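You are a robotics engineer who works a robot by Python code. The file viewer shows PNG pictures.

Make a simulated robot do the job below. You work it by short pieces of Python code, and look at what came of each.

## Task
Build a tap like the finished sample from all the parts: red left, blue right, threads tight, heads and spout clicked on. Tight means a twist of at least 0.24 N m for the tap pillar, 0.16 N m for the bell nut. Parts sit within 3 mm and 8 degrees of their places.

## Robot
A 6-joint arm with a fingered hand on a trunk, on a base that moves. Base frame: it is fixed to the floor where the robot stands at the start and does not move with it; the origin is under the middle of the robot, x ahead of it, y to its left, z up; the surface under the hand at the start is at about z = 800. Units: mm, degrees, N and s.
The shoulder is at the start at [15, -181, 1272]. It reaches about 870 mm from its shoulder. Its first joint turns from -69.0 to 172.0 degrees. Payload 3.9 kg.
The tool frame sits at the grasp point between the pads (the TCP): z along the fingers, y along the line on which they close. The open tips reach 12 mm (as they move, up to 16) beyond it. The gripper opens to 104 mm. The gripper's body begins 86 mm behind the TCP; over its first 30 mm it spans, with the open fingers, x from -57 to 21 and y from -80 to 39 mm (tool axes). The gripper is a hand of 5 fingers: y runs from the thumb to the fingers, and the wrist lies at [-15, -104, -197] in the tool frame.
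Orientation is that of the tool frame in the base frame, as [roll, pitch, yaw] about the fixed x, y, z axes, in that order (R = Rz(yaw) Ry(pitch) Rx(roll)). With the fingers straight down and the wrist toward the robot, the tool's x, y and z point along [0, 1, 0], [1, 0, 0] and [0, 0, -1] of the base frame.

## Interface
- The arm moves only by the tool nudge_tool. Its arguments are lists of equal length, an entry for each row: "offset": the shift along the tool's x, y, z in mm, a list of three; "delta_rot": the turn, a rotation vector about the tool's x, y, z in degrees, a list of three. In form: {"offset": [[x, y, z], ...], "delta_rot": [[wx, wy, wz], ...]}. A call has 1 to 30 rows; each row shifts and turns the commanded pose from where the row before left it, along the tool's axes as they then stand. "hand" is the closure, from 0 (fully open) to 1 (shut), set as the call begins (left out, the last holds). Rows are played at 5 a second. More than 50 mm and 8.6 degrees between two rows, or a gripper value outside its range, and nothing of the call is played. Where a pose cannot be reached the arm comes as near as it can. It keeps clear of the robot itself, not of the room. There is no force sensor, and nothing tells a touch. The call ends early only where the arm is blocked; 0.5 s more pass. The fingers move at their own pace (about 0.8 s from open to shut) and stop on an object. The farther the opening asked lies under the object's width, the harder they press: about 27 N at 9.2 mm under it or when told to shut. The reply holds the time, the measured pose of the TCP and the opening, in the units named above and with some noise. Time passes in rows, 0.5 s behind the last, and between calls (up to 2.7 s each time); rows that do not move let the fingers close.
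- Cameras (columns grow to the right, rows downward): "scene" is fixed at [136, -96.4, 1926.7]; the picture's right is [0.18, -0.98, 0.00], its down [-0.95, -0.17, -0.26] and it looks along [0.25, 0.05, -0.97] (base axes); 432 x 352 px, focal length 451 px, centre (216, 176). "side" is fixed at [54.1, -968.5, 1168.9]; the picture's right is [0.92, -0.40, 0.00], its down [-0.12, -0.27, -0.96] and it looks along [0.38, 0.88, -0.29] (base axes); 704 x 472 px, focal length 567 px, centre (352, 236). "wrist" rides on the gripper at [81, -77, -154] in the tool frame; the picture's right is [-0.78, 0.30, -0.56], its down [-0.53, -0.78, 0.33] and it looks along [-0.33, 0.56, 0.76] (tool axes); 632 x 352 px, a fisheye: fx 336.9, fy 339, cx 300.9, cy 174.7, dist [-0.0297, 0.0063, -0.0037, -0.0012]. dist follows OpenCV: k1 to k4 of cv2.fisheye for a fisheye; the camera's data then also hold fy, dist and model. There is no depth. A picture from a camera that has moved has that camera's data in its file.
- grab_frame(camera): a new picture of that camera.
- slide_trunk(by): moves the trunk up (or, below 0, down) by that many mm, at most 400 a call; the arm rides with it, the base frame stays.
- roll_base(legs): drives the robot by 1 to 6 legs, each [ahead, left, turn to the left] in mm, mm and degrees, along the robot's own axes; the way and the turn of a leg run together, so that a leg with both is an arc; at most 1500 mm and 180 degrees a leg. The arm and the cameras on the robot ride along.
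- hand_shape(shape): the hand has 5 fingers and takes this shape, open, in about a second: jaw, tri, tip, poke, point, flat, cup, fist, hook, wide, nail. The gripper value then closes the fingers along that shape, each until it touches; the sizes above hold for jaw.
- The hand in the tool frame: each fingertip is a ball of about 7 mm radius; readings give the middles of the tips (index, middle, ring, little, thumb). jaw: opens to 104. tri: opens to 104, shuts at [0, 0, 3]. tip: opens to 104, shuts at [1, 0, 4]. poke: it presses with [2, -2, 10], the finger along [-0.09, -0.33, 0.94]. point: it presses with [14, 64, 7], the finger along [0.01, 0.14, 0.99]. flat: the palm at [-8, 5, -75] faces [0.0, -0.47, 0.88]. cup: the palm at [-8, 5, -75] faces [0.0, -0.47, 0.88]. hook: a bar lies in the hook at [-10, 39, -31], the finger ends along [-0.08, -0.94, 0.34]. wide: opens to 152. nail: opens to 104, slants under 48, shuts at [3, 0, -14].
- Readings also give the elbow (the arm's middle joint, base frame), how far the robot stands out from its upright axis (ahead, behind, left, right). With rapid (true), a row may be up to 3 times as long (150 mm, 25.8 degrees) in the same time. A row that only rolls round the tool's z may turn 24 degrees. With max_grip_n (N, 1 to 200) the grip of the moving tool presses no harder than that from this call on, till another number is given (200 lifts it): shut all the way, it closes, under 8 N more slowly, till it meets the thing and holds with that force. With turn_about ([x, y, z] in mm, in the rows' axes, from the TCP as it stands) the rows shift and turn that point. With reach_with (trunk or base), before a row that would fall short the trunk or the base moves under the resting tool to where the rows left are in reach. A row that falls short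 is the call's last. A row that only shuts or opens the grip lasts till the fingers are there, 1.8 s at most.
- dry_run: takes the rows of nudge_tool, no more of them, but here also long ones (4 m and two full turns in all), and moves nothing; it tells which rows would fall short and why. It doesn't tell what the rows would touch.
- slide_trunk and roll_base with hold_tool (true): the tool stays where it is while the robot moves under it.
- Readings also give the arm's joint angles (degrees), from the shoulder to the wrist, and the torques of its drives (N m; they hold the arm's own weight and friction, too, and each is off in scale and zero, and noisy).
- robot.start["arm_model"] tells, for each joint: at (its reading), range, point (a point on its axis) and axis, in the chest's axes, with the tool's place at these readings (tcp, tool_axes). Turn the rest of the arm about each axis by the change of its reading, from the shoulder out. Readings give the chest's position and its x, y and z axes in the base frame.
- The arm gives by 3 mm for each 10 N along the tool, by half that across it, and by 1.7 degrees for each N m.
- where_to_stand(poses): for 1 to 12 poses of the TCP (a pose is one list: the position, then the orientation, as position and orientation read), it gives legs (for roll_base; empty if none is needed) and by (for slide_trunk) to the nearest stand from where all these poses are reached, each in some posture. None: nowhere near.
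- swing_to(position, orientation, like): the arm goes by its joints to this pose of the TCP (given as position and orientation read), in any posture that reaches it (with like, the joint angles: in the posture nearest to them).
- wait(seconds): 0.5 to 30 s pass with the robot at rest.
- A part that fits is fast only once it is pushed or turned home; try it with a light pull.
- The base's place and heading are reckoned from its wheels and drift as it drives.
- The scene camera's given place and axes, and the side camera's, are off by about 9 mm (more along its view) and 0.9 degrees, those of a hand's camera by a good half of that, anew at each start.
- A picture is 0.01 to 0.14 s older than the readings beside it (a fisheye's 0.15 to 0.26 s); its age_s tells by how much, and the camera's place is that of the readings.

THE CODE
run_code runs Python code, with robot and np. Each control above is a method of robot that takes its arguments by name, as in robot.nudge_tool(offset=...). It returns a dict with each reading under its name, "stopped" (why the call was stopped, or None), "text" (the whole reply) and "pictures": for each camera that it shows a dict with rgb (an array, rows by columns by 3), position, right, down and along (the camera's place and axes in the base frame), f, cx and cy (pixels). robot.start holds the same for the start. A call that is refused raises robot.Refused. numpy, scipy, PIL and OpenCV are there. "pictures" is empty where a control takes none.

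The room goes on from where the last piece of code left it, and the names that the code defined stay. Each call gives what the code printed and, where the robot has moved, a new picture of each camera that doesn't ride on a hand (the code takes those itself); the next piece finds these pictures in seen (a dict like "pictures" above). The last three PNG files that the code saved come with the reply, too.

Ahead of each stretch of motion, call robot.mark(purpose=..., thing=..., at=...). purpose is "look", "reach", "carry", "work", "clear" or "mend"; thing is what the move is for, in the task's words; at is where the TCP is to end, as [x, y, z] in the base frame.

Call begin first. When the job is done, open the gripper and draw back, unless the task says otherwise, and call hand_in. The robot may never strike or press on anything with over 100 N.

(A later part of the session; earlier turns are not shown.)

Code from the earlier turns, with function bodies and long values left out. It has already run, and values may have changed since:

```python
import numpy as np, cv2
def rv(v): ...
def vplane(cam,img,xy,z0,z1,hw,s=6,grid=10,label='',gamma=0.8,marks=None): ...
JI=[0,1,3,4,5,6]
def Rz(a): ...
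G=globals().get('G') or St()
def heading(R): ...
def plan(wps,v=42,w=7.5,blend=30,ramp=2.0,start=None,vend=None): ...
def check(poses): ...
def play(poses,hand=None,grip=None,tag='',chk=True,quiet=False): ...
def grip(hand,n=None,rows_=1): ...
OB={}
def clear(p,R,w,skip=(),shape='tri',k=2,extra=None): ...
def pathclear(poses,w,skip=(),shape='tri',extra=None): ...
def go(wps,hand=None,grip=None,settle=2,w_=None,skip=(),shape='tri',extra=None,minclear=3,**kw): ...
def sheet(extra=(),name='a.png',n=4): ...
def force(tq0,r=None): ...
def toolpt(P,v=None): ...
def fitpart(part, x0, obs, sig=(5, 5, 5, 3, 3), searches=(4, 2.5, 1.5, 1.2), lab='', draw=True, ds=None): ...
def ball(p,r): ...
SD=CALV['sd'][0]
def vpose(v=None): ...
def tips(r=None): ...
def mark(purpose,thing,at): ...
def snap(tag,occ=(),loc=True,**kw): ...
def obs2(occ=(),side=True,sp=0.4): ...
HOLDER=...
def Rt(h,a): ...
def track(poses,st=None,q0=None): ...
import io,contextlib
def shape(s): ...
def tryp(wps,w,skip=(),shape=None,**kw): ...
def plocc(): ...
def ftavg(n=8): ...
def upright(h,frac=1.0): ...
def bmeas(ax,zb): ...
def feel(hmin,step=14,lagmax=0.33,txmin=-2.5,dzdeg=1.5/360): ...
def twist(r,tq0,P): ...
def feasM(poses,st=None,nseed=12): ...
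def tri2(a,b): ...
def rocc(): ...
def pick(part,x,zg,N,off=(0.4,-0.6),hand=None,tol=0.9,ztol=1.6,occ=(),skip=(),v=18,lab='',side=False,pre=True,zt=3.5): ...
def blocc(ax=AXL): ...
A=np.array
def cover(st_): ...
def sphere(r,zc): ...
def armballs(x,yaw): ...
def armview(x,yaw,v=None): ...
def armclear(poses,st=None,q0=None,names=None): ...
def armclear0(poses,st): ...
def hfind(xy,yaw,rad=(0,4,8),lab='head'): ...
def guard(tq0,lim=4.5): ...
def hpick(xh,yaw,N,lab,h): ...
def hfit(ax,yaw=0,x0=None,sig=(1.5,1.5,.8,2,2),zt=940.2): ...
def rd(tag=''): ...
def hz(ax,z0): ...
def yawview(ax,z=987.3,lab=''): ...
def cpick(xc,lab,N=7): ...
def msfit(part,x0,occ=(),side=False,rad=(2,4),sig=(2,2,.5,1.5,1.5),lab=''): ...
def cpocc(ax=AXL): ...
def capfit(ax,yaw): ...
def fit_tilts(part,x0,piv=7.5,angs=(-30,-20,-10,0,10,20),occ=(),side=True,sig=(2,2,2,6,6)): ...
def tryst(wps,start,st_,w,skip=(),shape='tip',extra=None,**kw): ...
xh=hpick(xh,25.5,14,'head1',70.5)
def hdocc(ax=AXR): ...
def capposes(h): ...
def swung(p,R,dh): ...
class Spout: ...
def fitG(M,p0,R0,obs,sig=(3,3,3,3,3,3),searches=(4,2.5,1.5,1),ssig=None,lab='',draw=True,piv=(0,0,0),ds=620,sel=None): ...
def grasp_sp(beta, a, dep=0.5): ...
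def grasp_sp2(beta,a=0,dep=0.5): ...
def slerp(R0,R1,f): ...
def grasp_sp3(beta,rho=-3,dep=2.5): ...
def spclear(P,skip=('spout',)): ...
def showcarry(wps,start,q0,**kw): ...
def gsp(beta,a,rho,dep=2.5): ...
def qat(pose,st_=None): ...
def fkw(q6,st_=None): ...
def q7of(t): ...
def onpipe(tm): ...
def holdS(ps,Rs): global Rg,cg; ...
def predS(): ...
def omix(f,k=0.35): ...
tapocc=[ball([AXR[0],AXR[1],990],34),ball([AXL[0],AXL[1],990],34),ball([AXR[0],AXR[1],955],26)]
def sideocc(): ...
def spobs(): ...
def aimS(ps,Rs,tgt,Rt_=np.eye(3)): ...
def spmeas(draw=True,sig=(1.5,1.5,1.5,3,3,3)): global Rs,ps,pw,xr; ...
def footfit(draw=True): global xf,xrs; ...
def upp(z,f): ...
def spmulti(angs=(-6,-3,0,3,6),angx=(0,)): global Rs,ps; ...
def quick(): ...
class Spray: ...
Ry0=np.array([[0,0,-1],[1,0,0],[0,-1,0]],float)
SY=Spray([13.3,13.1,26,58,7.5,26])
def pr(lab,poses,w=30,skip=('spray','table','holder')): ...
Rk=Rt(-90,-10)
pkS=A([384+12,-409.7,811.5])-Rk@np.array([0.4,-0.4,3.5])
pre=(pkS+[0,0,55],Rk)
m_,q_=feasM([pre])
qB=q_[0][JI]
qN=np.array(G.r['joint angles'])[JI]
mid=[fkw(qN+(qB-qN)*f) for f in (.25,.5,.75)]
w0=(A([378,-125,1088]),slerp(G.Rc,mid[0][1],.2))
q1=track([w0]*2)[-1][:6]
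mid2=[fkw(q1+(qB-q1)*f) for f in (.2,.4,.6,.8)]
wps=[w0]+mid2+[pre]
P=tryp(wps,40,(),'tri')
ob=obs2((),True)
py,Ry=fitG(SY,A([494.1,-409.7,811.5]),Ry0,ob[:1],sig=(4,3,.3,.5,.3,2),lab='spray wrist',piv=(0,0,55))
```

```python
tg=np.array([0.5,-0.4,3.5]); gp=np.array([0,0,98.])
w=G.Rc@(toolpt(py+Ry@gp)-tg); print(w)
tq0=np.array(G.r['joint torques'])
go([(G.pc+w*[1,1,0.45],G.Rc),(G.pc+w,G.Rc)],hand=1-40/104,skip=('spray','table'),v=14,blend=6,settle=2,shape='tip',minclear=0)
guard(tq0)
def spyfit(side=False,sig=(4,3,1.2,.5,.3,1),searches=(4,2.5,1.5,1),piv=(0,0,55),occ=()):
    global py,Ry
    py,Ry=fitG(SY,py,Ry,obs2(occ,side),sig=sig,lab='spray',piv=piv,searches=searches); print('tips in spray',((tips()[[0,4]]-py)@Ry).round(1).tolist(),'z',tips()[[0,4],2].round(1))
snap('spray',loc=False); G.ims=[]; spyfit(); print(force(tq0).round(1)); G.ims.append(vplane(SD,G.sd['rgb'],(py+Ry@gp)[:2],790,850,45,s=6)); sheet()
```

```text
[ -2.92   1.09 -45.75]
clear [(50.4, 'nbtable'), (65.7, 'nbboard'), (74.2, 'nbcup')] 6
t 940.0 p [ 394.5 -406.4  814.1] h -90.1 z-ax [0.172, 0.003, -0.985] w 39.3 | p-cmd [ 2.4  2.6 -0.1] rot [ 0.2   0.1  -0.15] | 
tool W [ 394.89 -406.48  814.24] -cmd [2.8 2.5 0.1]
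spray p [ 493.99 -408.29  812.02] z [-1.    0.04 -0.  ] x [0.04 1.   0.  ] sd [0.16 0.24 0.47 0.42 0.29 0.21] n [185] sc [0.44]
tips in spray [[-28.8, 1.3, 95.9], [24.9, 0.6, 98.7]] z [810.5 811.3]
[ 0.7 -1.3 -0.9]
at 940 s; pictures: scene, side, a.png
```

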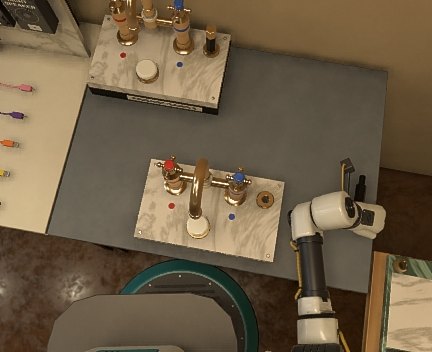

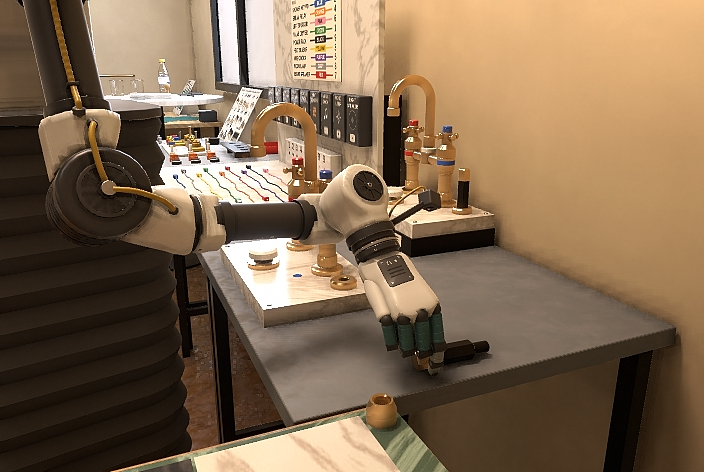

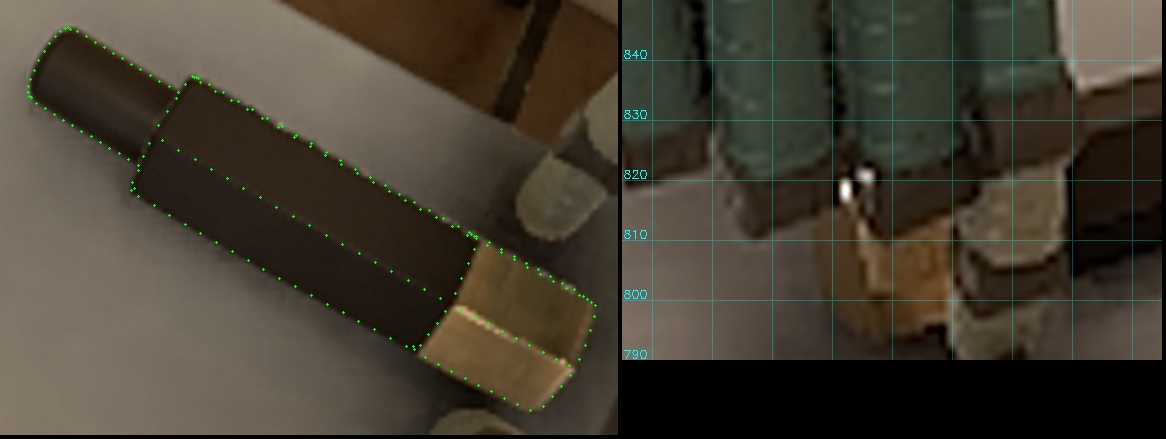

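```python
grip(1.0,8); print(G.r['fingertips'][::4])
snap('spray',loc=False); G.ims=[]; spyfit(sig=(3,3,1.2,6,1,3)); sheet()
```

```text
t 941.4 p [ 394.5 -406.6  814.1] h -90.1 z-ax [0.172, 0.001, -0.985] w 22.4 | p-cmd [ 2.4  2.4 -0.1] rot [ 0.1   0.1  -0.07] | 
[[0.5, 18.7, 3.7], [0.3, -19.5, 3.1]]
tool W [ 394.86 -406.63  814.27] -cmd [2.8 2.4 0.1]
spray p [ 494.06 -407.4   812.58] z [-1.    0.02 -0.  ] x [0.02 1.   0.01] sd [0.16 0.27 0.53 0.76 0.74 0.39] n [178] sc [0.51]
tips in spray [[-19.7, 1.3, 97.8], [18.5, 1.2, 98.7]] z [810.7 811.3]
at 941 s; pictures: scene, side, a.png
```

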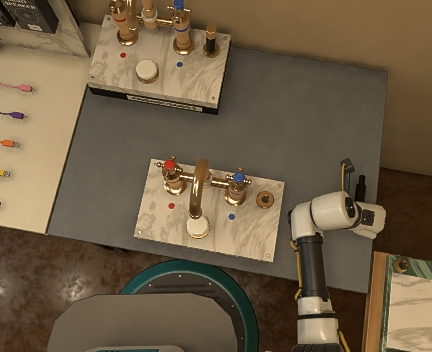

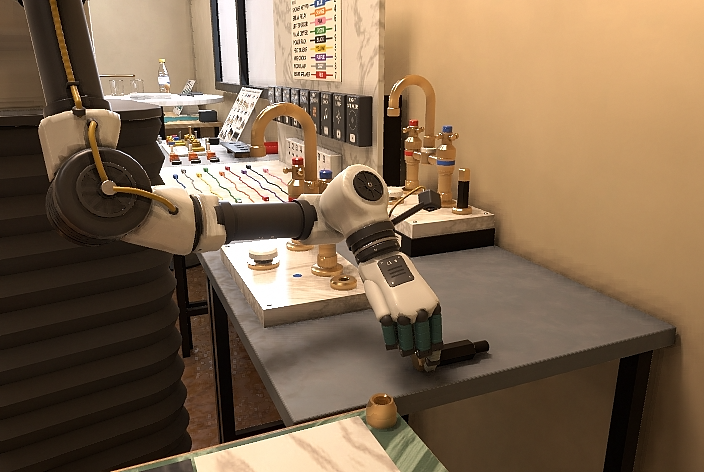

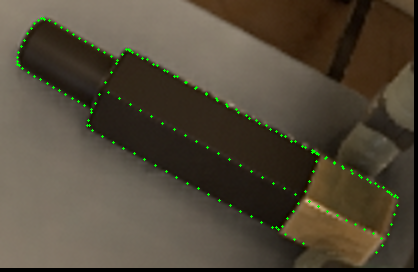

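```python
OB.pop('spray',None)
mark('carry','spray',A([381.7,-173.6,914]))
pA=G.pc.copy(); RA=G.Rc.copy(); ux=-Ry[:,2]*[1,1,0]; ux/=np.linalg.norm(ux)
def arcp(th):
    t=np.radians(th); h=98.2*np.sin(t)+6.3*np.cos(t)-10.4; d=98.2-(98.2*np.cos(t)-6.3*np.sin(t))
    return (pA+ux*d+[0,0,h],RA)
PP=[arcp(t) for t in (5,10,17,25,32,35)]
play(PP+[PP[-1]]*2,chk=False); print(G.r['fingertips'][::4])
def spyscan(angs,side=True,occ=(),draw=True):
    global py,Ry
    p,R=vpose(); c=tips()[[0,4]].mean(0); ob=obs2(occ,side); res=[]; piv=np.array([0,1.2,98.2])
    for a in angs:
        R0=rv(R[:,1]*a)@R@G.sR; 
        p_,R_=fitG(SY,c-R0@piv,R0,ob,sig=(2,2,2,5,5,5),lab=None,piv=piv,searches=(5,3,1.5,1),draw=False); res.append((sum(G.sc),p_,R_,a))
    print([(r_[3],round(r_[0],2)) for r_ in res]); b=max(res,key=lambda e:e[0])
    py,Ry=fitG(SY,b[1],b[2],ob,sig=(2,2,2,5,5,8),lab='spray',piv=piv,searches=(2,1.5,1),draw=draw); G.sR=R.T@Ry; G.sp=R.T@(py-p)
    print('elev %.1f'%np.degrees(np.arcsin(Ry[2,2])),'tips in spray',((tips()[[0,4]]-py)@Ry).round(1).tolist())
G.sR=G.R.T@Ry
snap('spray',loc=False); G.ims=[]; spyscan((0,-10,-20,-28,-35,10,35)); sheet()
```

```text
t 943.1 p [ 415.5 -408.3  865.7] h -90.1 z-ax [0.172, 0.003, -0.985] w 22.0 | p-cmd [2.1 1.1 0.5] rot [ 0.2   0.1  -0.15] | 
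[[0.9, 17.4, 3.9], [-0.1, -16.2, 3.3]]
tool W [ 414.85 -407.15  865.5 ] -cmd [1.4 2.3 0.3]
[(0, 0.57), (-10, 0.59), (-20, 0.48), (-28, 0.94), (-35, 0.98), (10, 0.48), (35, 0.55)]
spray p [ 499.26 -406.32  810.46] z [-0.85 -0.01  0.53] x [0.   1.   0.02] sd [0.23 0.26 0.36 0.89 0.31 0.64] n [160, 118] sc [0.49, 0.5]
elev 32.1 tips in spray [[-17.1, 0.3, 97.7], [16.5, 1.1, 98.4]]
at 943 s; pictures: scene, side, a.png
```

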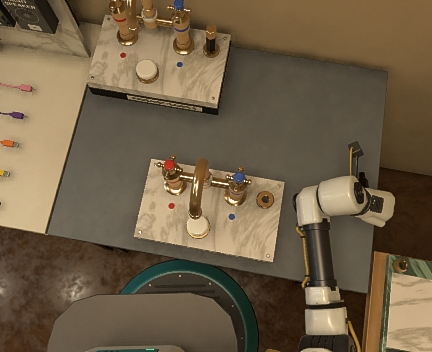

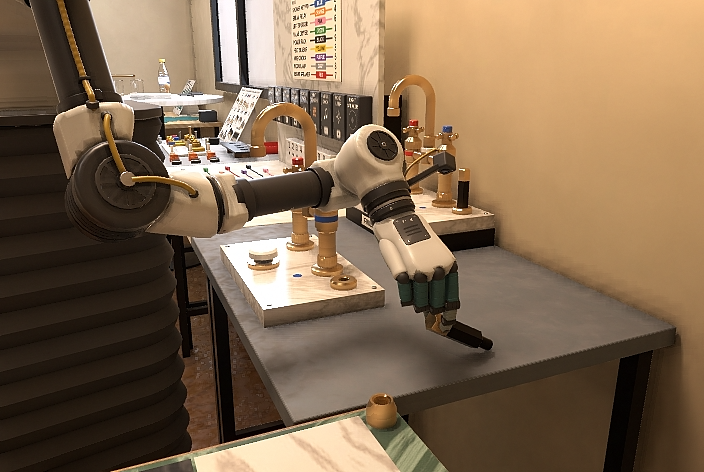

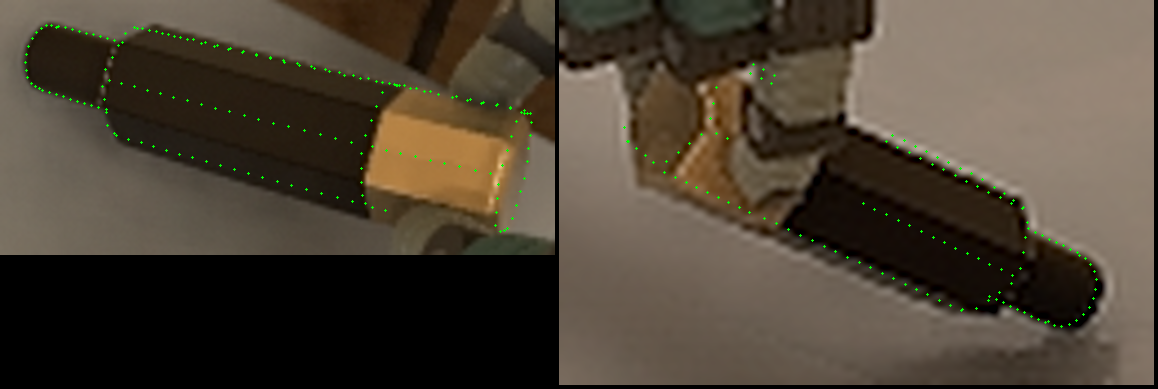

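```python
G.sR=G.sR@Rz(30)
def spyscan(angs,side=True,occ=(),draw=True,piv=None):
    global py,Ry
    p,R=vpose(); c=tips()[[0,4]].mean(0); ob=obs2(occ,side); res=[]; piv=G.spiv if piv is None else np.array(piv,float)
    for a in angs:
        R0=rv(R[:,1]*a)@R@G.sR
        p_,R_=fitG(SY,c-R0@piv,R0,ob,sig=(2,2,2,5,5,5),lab=None,piv=piv,searches=(5,3,1.5,1),draw=False); res.append((sum(G.sc),p_,R_,a))
    print([(r_[3],round(r_[0],2)) for r_ in res]); b=max(res,key=lambda e:e[0])
    py,Ry=fitG(SY,b[1],b[2],ob,sig=(2,2,2,5,5,8),lab='spray',piv=piv,searches=(2,1.5,1),draw=draw); G.sR=R.T@Ry; G.sp=R.T@(py-p); G.spiv=(c-py)@Ry
    print('elev %.1f'%np.degrees(np.arcsin(Ry[2,2])),'pinch in spray',G.spiv.round(1),'pinch axis in spray',(R[:,1]@Ry).round(2),'corner azimuth %.1f'%(np.degrees(np.arctan2(Ry[1,0],Ry[0,0]))%60))
G.ims=[]; spyscan((0,-3,3),piv=(0,0,98)); sheet()
```

```text
[(0, 1.28), (-3, 1.3), (3, 1.29)]
spray p [ 499.48 -406.29  810.51] z [-0.87 -0.01  0.49] x [-0.2   0.92 -0.33] sd [0.16 0.22 0.27 0.68 0.26 0.48] n [176, 145] sc [0.58, 0.7]
elev 29.7 pinch in spray [-1.9 -2.9 98.2] pinch axis in spray [-0.92  0.39  0.01] corner azimuth 42.2
at 943 s; pictures: a.png
```

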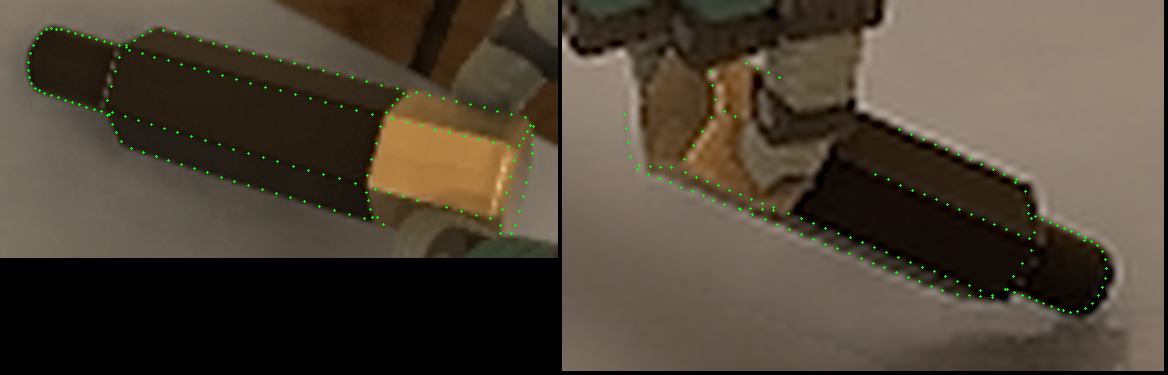

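```python
pB=G.pc.copy(); th0=32.7
def arc2(th):
    f=lambda t:np.array([-(98.2*np.cos(t)-10.9*np.sin(t)),98.2*np.sin(t)+10.9*np.cos(t)]); d=f(np.radians(th))-f(np.radians(th0))
    return (pB+ux*d[0]+[0,0,d[1]],RA)
PP=[arc2(t) for t in (34,38,44,51,58,63,65)]
play(PP+[PP[-1]]*2,hand=1.0,grip=4,chk=False); print(G.r['fingertips'][::4])
snap('spray',loc=False); G.ims=[]; spyscan((0,-8,-16,-24,-32,-38)); print(py); sheet()
```

```text
t 945.0 p [ 460.  -408.8  895.9] h -90.1 z-ax [0.17, 0.001, -0.985] w 19.7 | p-cmd [ 1.4  1.4 -0.7] rot [ 0.1   0.2  -0.07] | 
[[-0.7, 17.2, 3.6], [-0.1, -17.4, 2.9]]
tool W [ 460.36 -408.48  896.37] -cmd [ 1.8  1.7 -0.2]
[(0, 0.46), (-8, 0.51), (-16, 0.69), (-24, 0.99), (-32, 1.16), (-38, 1.05)]
spray p [ 505.06 -408.28  805.14] z [-0.48 -0.    0.88] x [-0.4   0.89 -0.22] sd [0.18 0.23 0.34 0.4  0.24 0.72] n [159, 154] sc [0.48, 0.71]
elev 61.6 pinch in spray [-1.3 -2.4 98.5] pinch axis in spray [-0.89  0.46  0.  ] corner azimuth 54.3
[ 505.06 -408.28  805.14]
at 945 s; pictures: scene, side, a.png
```

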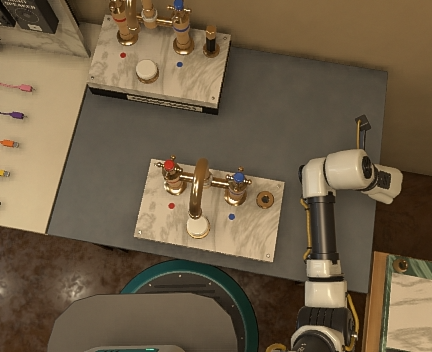

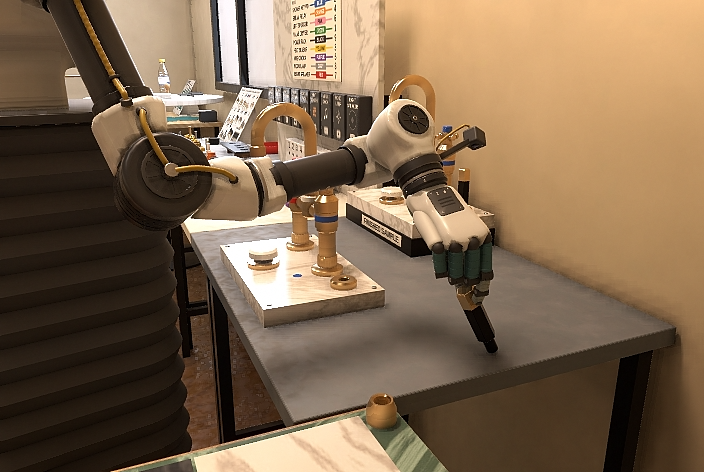

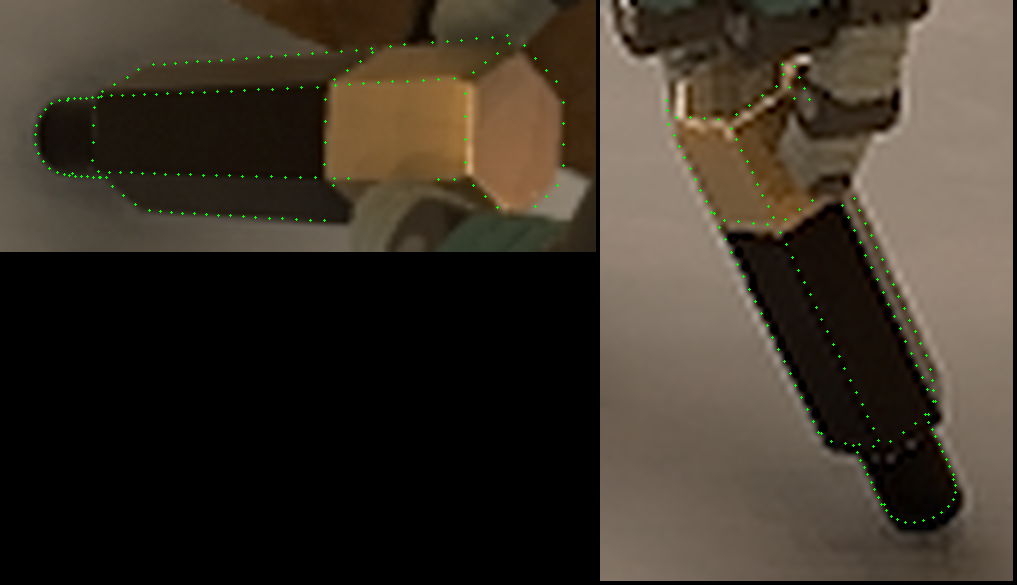

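```python
pB=G.pc.copy(); th0=61.6
def arc2(th):
    f=lambda t:np.array([-(98.5*np.cos(t)-10.2*np.sin(t)),98.5*np.sin(t)+10.2*np.cos(t)]); d=f(np.radians(th))-f(np.radians(th0))
    return (pB+ux*d[0]+[0,0,d[1]-min(1.2,(th-th0)*0.15)],RA)
tq0=np.array(G.r['joint torques'])
PP=[arc2(t) for t in (64,69,75,81,86,89,90)]; print(track(PP)[:,7].round(),[p.round(1) for p,R in PP][-1])
play(PP+[PP[-1]]*2,chk=False); print(G.r['fingertips'][::4],force(tq0).round(1))
snap('spray',loc=False); G.ims=[]; spyscan((-10,-16,-22,-28,-32)); print(py); sheet()
```

```text
[22. 22. 22. 23. 24. 24. 25.] [ 506.6 -411.1  902.4]
t 947.6 p [ 505.9 -409.8  902.8] h -90.1 z-ax [0.17, 0.001, -0.985] w 19.4 | p-cmd [-0.7  1.3  0.4] rot [ 0.1   0.2  -0.07] | 
[[-0.7, 17.2, 3.6], [-0.1, -17.4, 2.9]] [-0.1 -1.9 -1.5]
tool W [ 505.56 -411.09  901.68] -cmd [-1.1  0.  -0.7]
[(-10, 0.98), (-16, 0.86), (-22, 0.69), (-28, 0.51), (-32, 0.5)]
spray p [ 542.66 -410.54  807.18] z [-0.39  0.    0.92] x [-0.42  0.89 -0.18] sd [0.23 0.25 0.38 0.35 0.29 0.72] n [154, 154] sc [0.47, 0.52]
elev 66.9 pinch in spray [-1.5 -1.2 98.4] pinch axis in spray [-0.89  0.46 -0.01] corner azimuth 55.2
[ 542.66 -410.54  807.18]
at 948 s; pictures: scene, side, a.png
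```

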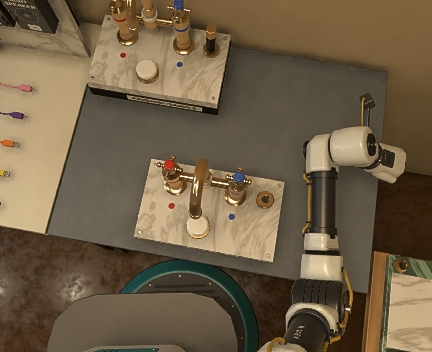

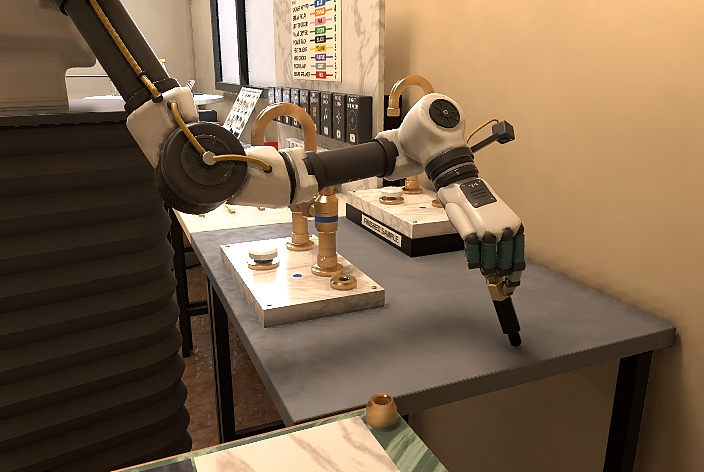

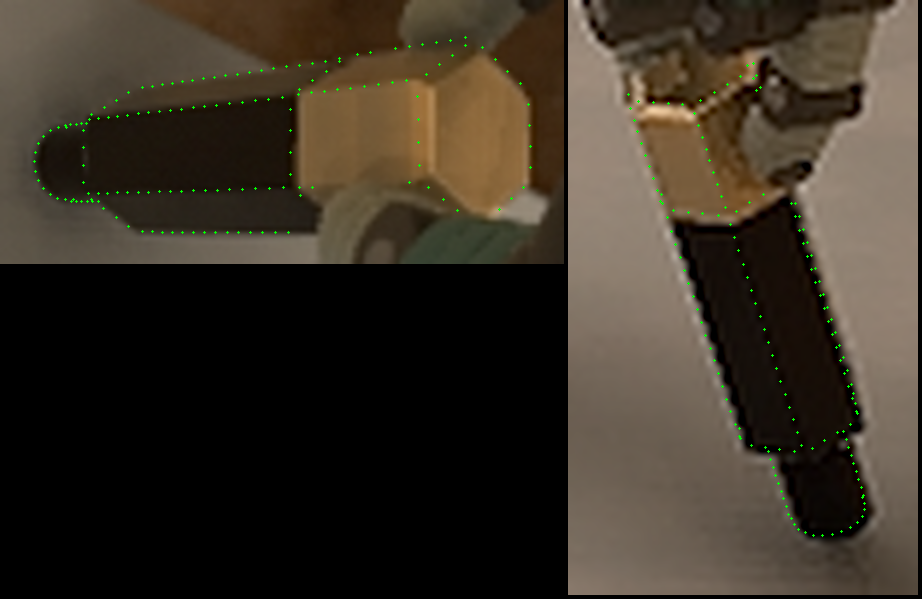

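```python
for a in (5,0,-5,-10): pr('h28 a%d'%a,[(A([381.7,-173.6,z]),Rt(28,a)) for z in (917,950)],w=24)
wps=[(A([495,-400,935]),Rt(-78,-24)),(A([470,-350,958]),Rt(-50,-33)),(A([440,-285,965]),Rt(-15,-30)),(A([410,-225,965]),Rt(15,-15)),(A([388,-185,962]),Rt(28,-7))]
P=tryp(wps,24,(),'tip'); print(min(armclear(P)),check(P),track(P)[:,:6].round()[::3])
```

```text
h28 a5 [ 382. -174.  917.] m14 [-12.  12. 127.  14. -77. -10.] [(10.7, 'headR.i')] (110, 'headR.i')
h28 a5 [ 382. -174.  950.] m12 [-10.  13. 132.  15. -83.  -8.] [(22.4, 'headR.i')] (126, 'spout.i')
h28 a0 [ 382. -174.  917.] m17 [-13.  17. 127.  22. -76.  -5.] [(18.1, 'headR.i')] (114, 'headR.i')
h28 a0 [ 382. -174.  950.] m12 [-11.  20. 131.  23. -81.  -1.] [(26.2, 'headR.i')] (138, 'headR.i')
h28 a-5 [ 382. -174.  917.] m18 [-13.  23. 126.  30. -73.  -0.] [(25.4, 'headR.i')] (120, 'headR.i')
h28 a-5 [ 382. -174.  950.] m13 [-12.  27. 131.  32. -77.   4.] [(29.7, 'headR.i')] (142, 'headR.i')
h28 a-10 [ 382. -174.  917.] m19 [-13.  28. 125.  38. -70.   3.] [(32.7, 'headR.i')] (126, 'headR.i')
h28 a-10 [ 382. -174.  950.] m14 [-13.  33. 129.  40. -72.   8.] [(31.9, 'headR.i')] (148, 'headR.i')
20 q2 [24. 26. 29. 33. 37. 41. 47. 51. 55. 59. 62. 65. 65. 63. 60. 56. 51. 44. 38. 35.] 
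margin [25. 28. 33. 38. 37. 34. 28. 24. 20. 16. 13. 10. 10. 12. 15. 19. 18. 16. 14. 14.] err 0.0
[(41.8, 'headR.i'), (48.5, 'bellR.i'), (53.7, 'brB')]
(131, 'headR.i', 25) None [[ 14.  24.  81. -15. -90.  99.]
 [ -4.  33. 102.  -6. -77. 103.]
 [-20.  47. 113.   4. -57. 106.]
 [-30.  59. 116.  13. -39.  99.]
 [-31.  65. 119.  30. -32.  74.]
 [-21.  56. 124.  44. -49.  39.]
 [-13.  38. 130.  40. -71.  12.]]
at 948 s; pictures: scene, side
```

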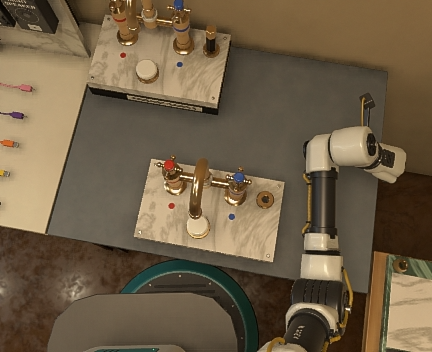

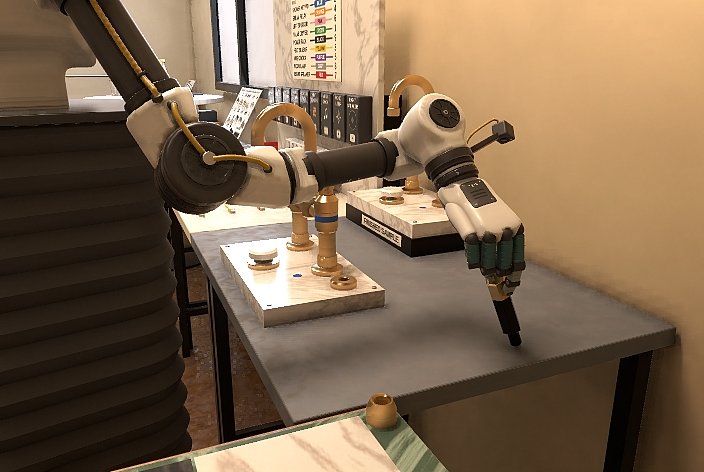

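```python
P=plan(wps[:3],v=36,w=6.5); play(P+[P[-1]]*2,chk=False); print(G.r['fingertips'][::4])
snap('spray',[ball(G.pc+[0,20,-50],60)]); G.ims=[]; spyscan((0,-8,-16,-22,-28,-34))
def inh(): 
    d=-G.sR[:,2]; return np.degrees(np.arctan2(d[0],d[2]))
print('in-hand angle %.1f'%inh()); G.ims.append(G.v['rgb']); sheet()
```

```text
t 951.3 p [ 440.1 -283.7  967.9] h -15.2 z-ax [0.129, 0.485, -0.865] w 21.1 | p-cmd [0.1 1.3 2.9] rot [ 0.14  0.14 -0.18] | 
[[1.2, 17.0, 4.0], [0.3, -17.2, 3.4]]
locate d [-0.5  -1.49 -0.39 -0.06  0.02  0.07] n 48 e 0.20 sd [0.64 0.67 1.26]
tool W [ 440.76 -284.86  965.67] -cmd [0.8 0.1 0.7]
[(0, 0.66), (-8, 0.75), (-16, 1.2), (-22, 1.21), (-28, 1.21), (-34, 0.81)]
spray p [ 448.68 -251.59  869.96] z [-0.09 -0.35  0.93] x [-0.96 -0.21 -0.18] sd [0.22 0.18 0.47 0.23 0.32 0.68] n [135, 163] sc [0.61, 0.6]
elev 68.4 pinch in spray [-3.  -3.7 98. ] pinch axis in spray [-0.87  0.49  0.  ] corner azimuth 12.5
in-hand angle -8.3
at 951 s; pictures: scene, side, a.png
```

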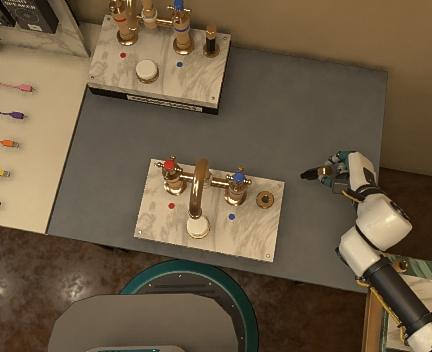

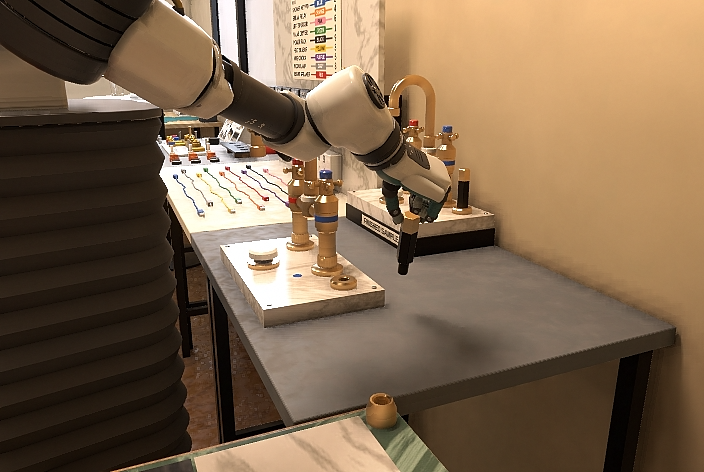

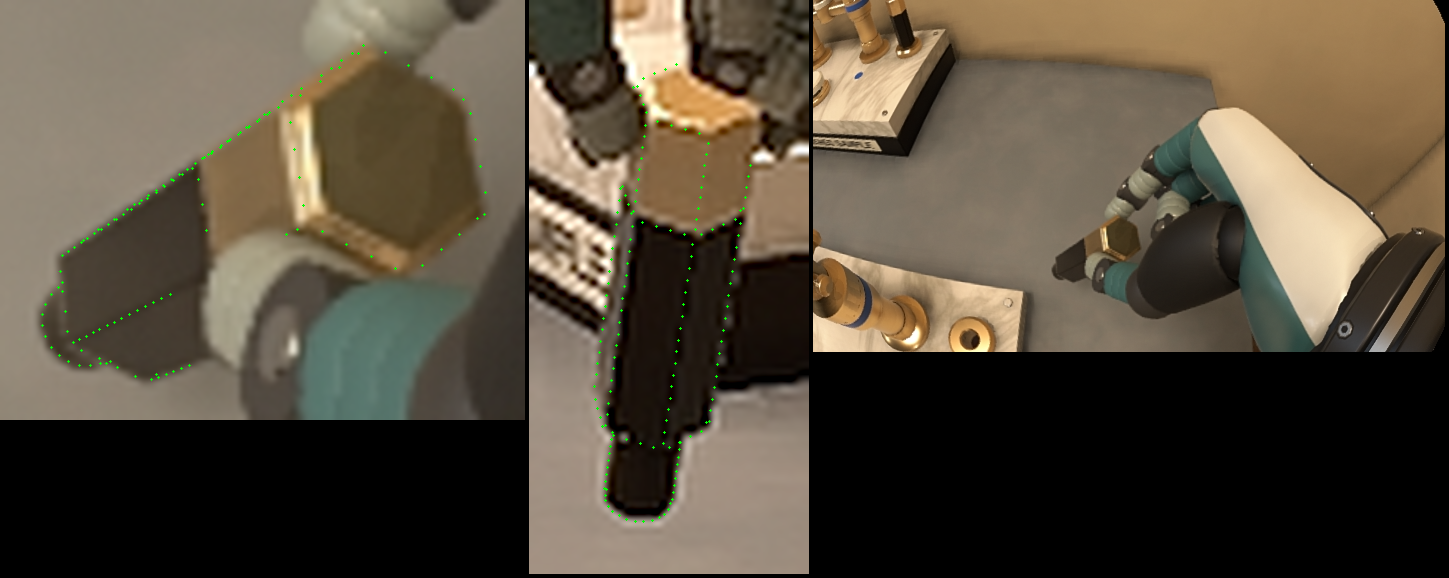

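```python
HX=np.array([381.7,-173.6])
cands=[(Rz(k*60)@G.sR.T) for k in range(6)]; k=int(np.argmin([abs(heading(R_)-28) for R_ in cands])); RT=cands[k]; SYAW=k*60
pT=np.r_[HX,851]-RT@G.sp; print(k,heading(RT),RT.round(2),pT.round(1))
wps2=[(A([410,-225,966]),slerp(G.Rc,RT,.62)),(pT+[2,-3,12],RT),(pT,RT)]
P=plan(wps2,v=30,w=6,blend=16); print(track(P)[:,7].round(),pathclear(P,24,(),'tip'),min(armclear(P)),[ (p+R@G.sp).round().tolist() for p,R in P]); 
assert not check(P)
play(P+[P[-1]]*3,chk=False); print(G.r['fingertips'][::4])
def spymeas(draw=True):
    global xh
    p,R=vpose(); 
    with contextlib.redirect_stdout(io.StringIO()): snap('spray',[SY.balls(G.p+G.R@G.sp,G.R@G.sR)]+tapocc)
    spyscan((0,-3,3),draw=draw); B=SY.balls(py,Ry); B[:,3]-=1
    xh=fitpart(HOLDER,np.r_[HX,HZ,0,0],obs2([B],True),sig=(2,2,.4,.3,.3),searches=(3,2,1.5,1),lab='holder',draw=draw)
    print('tip-holder',(py[:2]-xh[:2]).round(2),'z %.1f'%py[2],'lean',np.degrees(Ry[:2,2]).round(1))
    G.ims.append(vplane(SD,G.sd['rgb'],HX,820,900,30,s=6))
print(HOLDER.prof.tolist())
```

```text
4 30.660477017770553 [[-0.5   0.86 -0.07]
 [ 0.85  0.51  0.13]
 [ 0.14  0.   -0.99]] [ 380.7 -170.2  952.6]
[ 9. 10. 12. 14. 16. 19. 17. 15. 14. 13. 14.] [(25.6, 'headR.i'), (30.5, 'bellR.i'), (34.3, 'brB')] (146, 'headR.i', 14) [[446.0, -250.0, 869.0], [440.0, -244.0, 868.0], [433.0, -237.0, 867.0], [425.0, -230.0, 866.0], [419.0, -223.0, 866.0], [412.0, -216.0, 865.0], [405.0, -206.0, 864.0], [396.0, -195.0, 864.0], [389.0, -184.0, 863.0], [383.0, -175.0, 858.0], [382.0, -174.0, 851.0]]
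t 954.9 p [ 381.8 -170.3  953.2] h 30.4 z-ax [-0.078, 0.123, -0.989] w 21.1 | p-cmd [ 1.1 -0.1  0.6] rot [-0.12  0.34 -0.3 ] | 
[[1.2, 17.0, 4.0], [0.3, -17.2, 3.4]]
[[0.0, 0.0], [11.5, 0.0], [12.5, 1.0], [12.5, 20.0], [21.0, 20.0], [22.2, 21.0], [22.2, 29.0], [19.5, 32.0], [10.0, 32.0], [8.8, 30.0], [8.8, 4.0], [0.0, 4.0]]
at 955 s; pictures: scene, side
```

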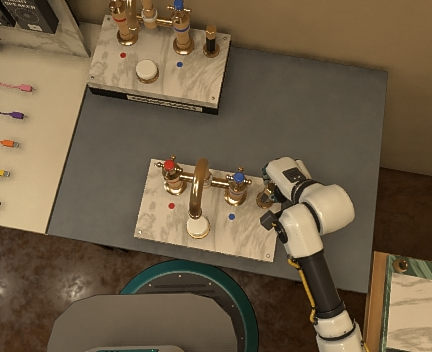

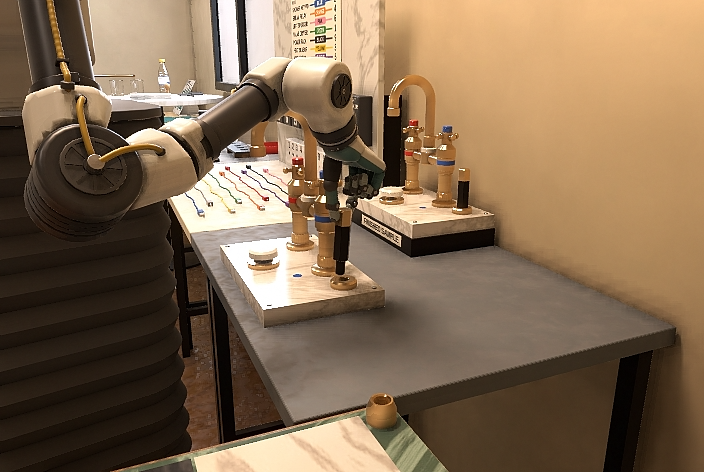

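```python
HZ=810.; G.ims=[]; spymeas(); sheet(n=3)
```

```text
[(0, 1.12), (-3, 0.78), (3, 1.1)]
spray p [ 377.96 -169.77  850.63] z [ 0.04 -0.05  1.  ] x [-0.49 -0.87 -0.03] sd [0.24 0.13 0.35 0.19 0.24 0.83] n [137, 178] sc [0.5, 0.62]
elev 86.3 pinch in spray [-3.5 -2.7 98.2] pinch axis in spray [-0.87  0.5  -0.  ] corner azimuth 0.4
holder pose [ 382.46 -174.1   810.01   -0.05    0.04] sd [0.22 0.21 0.2  0.28 0.28] n [170, 256]
tip-holder [-4.5   4.33] z 850.6 lean [ 2.  -3.1]
at 955 s; pictures: a.png
```

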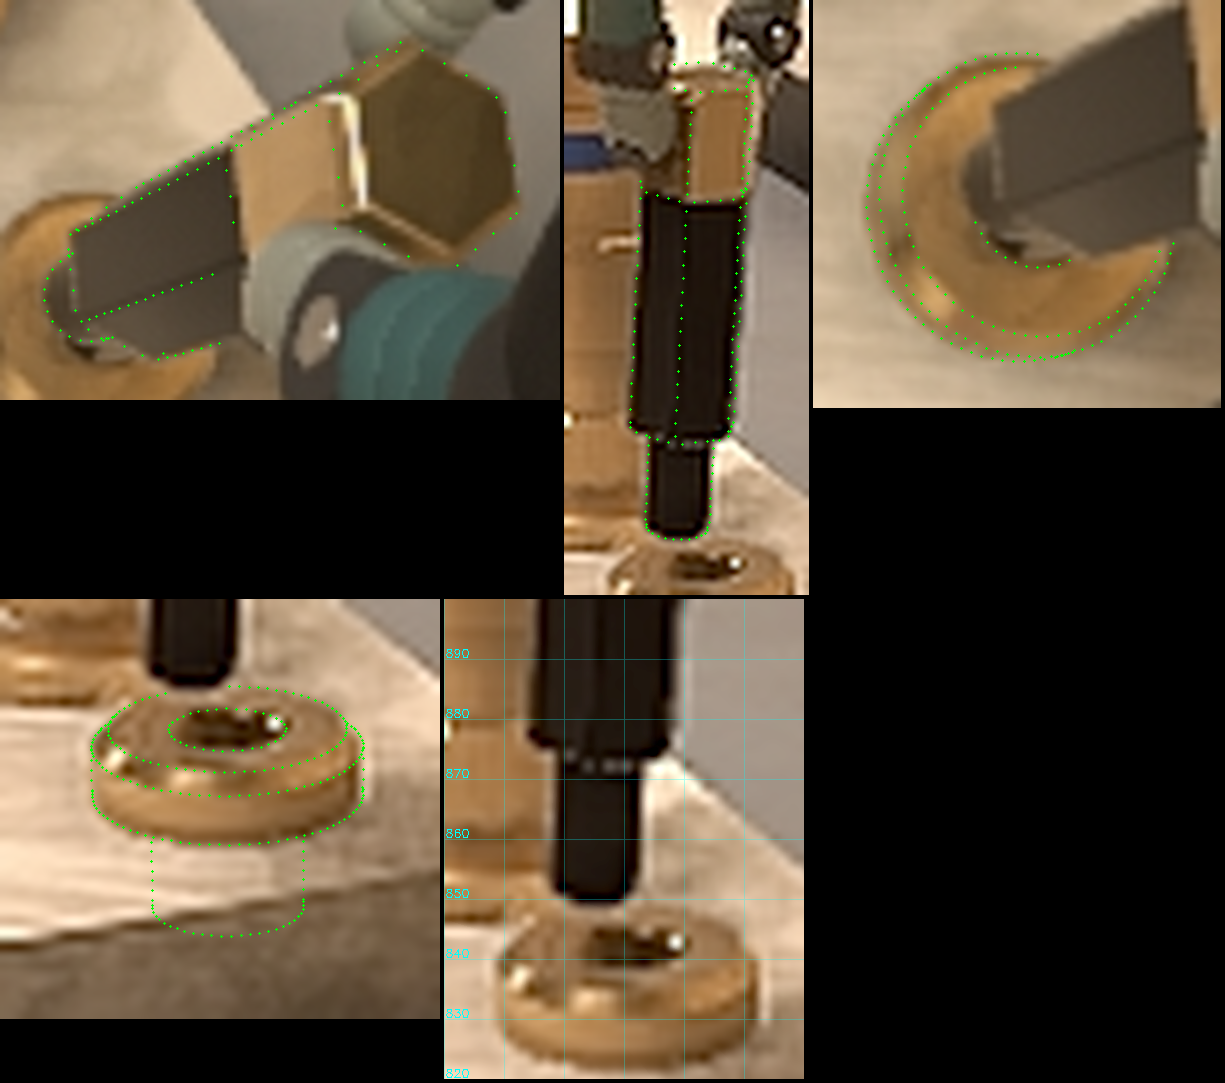

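```python
pn,Rn=aimS(py,Ry,np.r_[xh[:2],845.2],Rz(SYAW)); print((pn-G.pc).round(1),heading(Rn),clear(pn-[0,0,29],Rn,30,(),'tip'))
P=plan([(pn,Rn)],v=3,w=1.6); play(P+[P[-1]]*3,chk=False)
G.ims=[]; spymeas(); sheet(n=3)
```

```text
[ 0.9  1.1 -5.4] 30.204897371802222 [(20.4, 'headR.i'), (31.0, 'brB')]
t 956.6 p [ 382.5 -167.7  946.6] h 30.4 z-ax [-0.037, 0.073, -0.997] w 21.1 | p-cmd [ 0.8  1.5 -0.6] rot [ 0.05 -0.05  0.19] | 
[(0, 1.06), (-3, 1.04), (3, 1.04)]
spray p [ 382.34 -170.75  844.45] z [ 0.   -0.02  1.  ] x [-0.49 -0.87 -0.01] sd [0.26 0.15 0.35 0.2  0.25 0.87] n [129, 177] sc [0.45, 0.6]
elev 89.0 pinch in spray [-3.3 -3.  98.7] pinch axis in spray [-0.87  0.5  -0.  ] corner azimuth 0.4
holder pose [ 382.43 -174.08  809.99   -0.05    0.07] sd [0.21 0.21 0.2  0.28 0.28] n [172, 245]
tip-holder [-0.09  3.34] z 844.5 lean [ 0.2 -1. ]
at 957 s; pictures: scene, side, a.png
```

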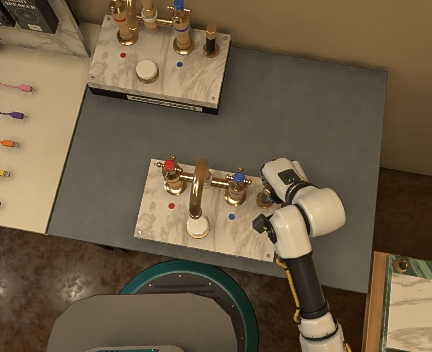

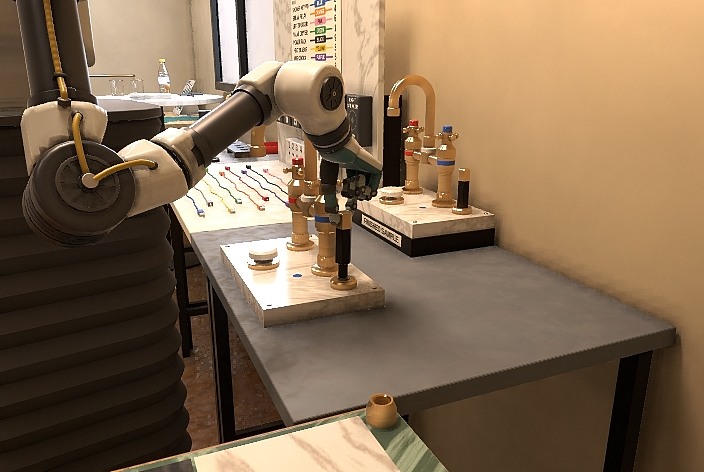

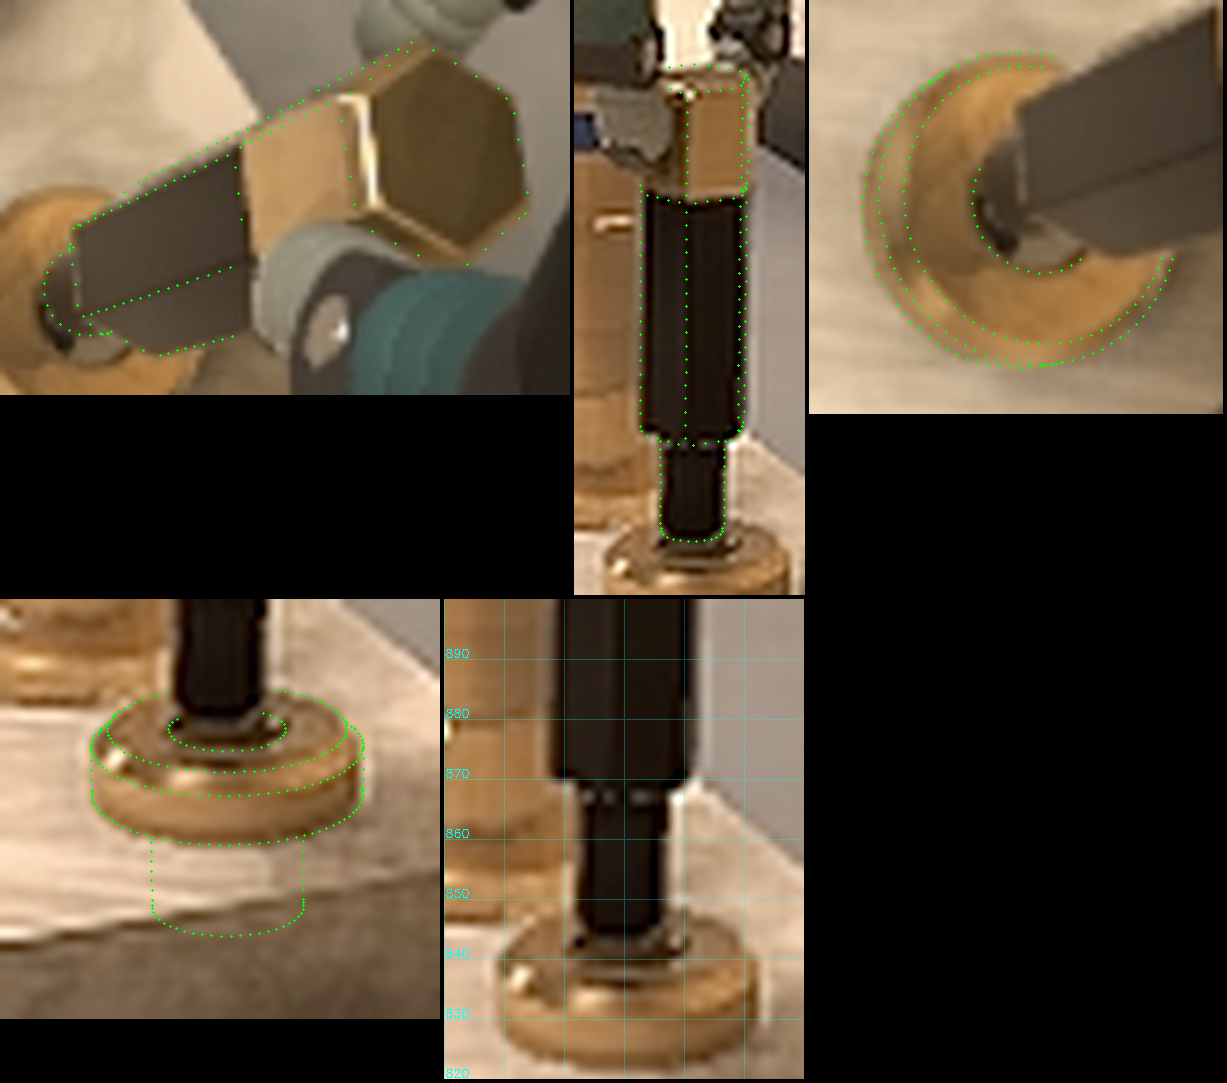

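```python
tq0=np.array(G.r['joint torques']); e0=G.p-G.pc; pS=G.pc.copy(); d=np.array([0.1,-2.7,0])
play([(pS+d*f-[0,0,z],G.Rc) for f,z in ((.6,0),(1,0.3),(1,1.5),(1,3.5),(1,6),(1,8),(1,8),(1,8))],chk=False); print(force(tq0).round(1))
G.ims=[]; spymeas(); sheet(n=3)
```

```text
t 958.7 p [ 382.3 -172.3  938.6] h 30.4 z-ax [-0.037, 0.073, -0.997] w 19.0 | p-cmd [ 0.5 -0.5 -0.6] rot [ 0.05 -0.05  0.19] | 
[ 0.1 -0.2 -0.4]
[(0, 1.15), (-3, 1.12), (3, 1.02)]
spray p [ 381.25 -174.94  836.21] z [ 0.03 -0.01  1.  ] x [-0.58 -0.81  0.01] sd [0.28 0.15 0.37 0.18 0.25 0.81] n [145, 177] sc [0.51, 0.68]
elev 88.2 pinch in spray [-2.2 -4.5 98.1] pinch axis in spray [-0.91  0.41  0.03] corner azimuth 54.4
holder pose [ 382.3  -174.    809.98   -0.05    0.05] sd [0.21 0.2  0.2  0.28 0.28] n [180, 247]
tip-holder [-1.05 -0.94] z 836.2 lean [ 1.8 -0.3]
at 959 s; pictures: scene, side, a.png
```

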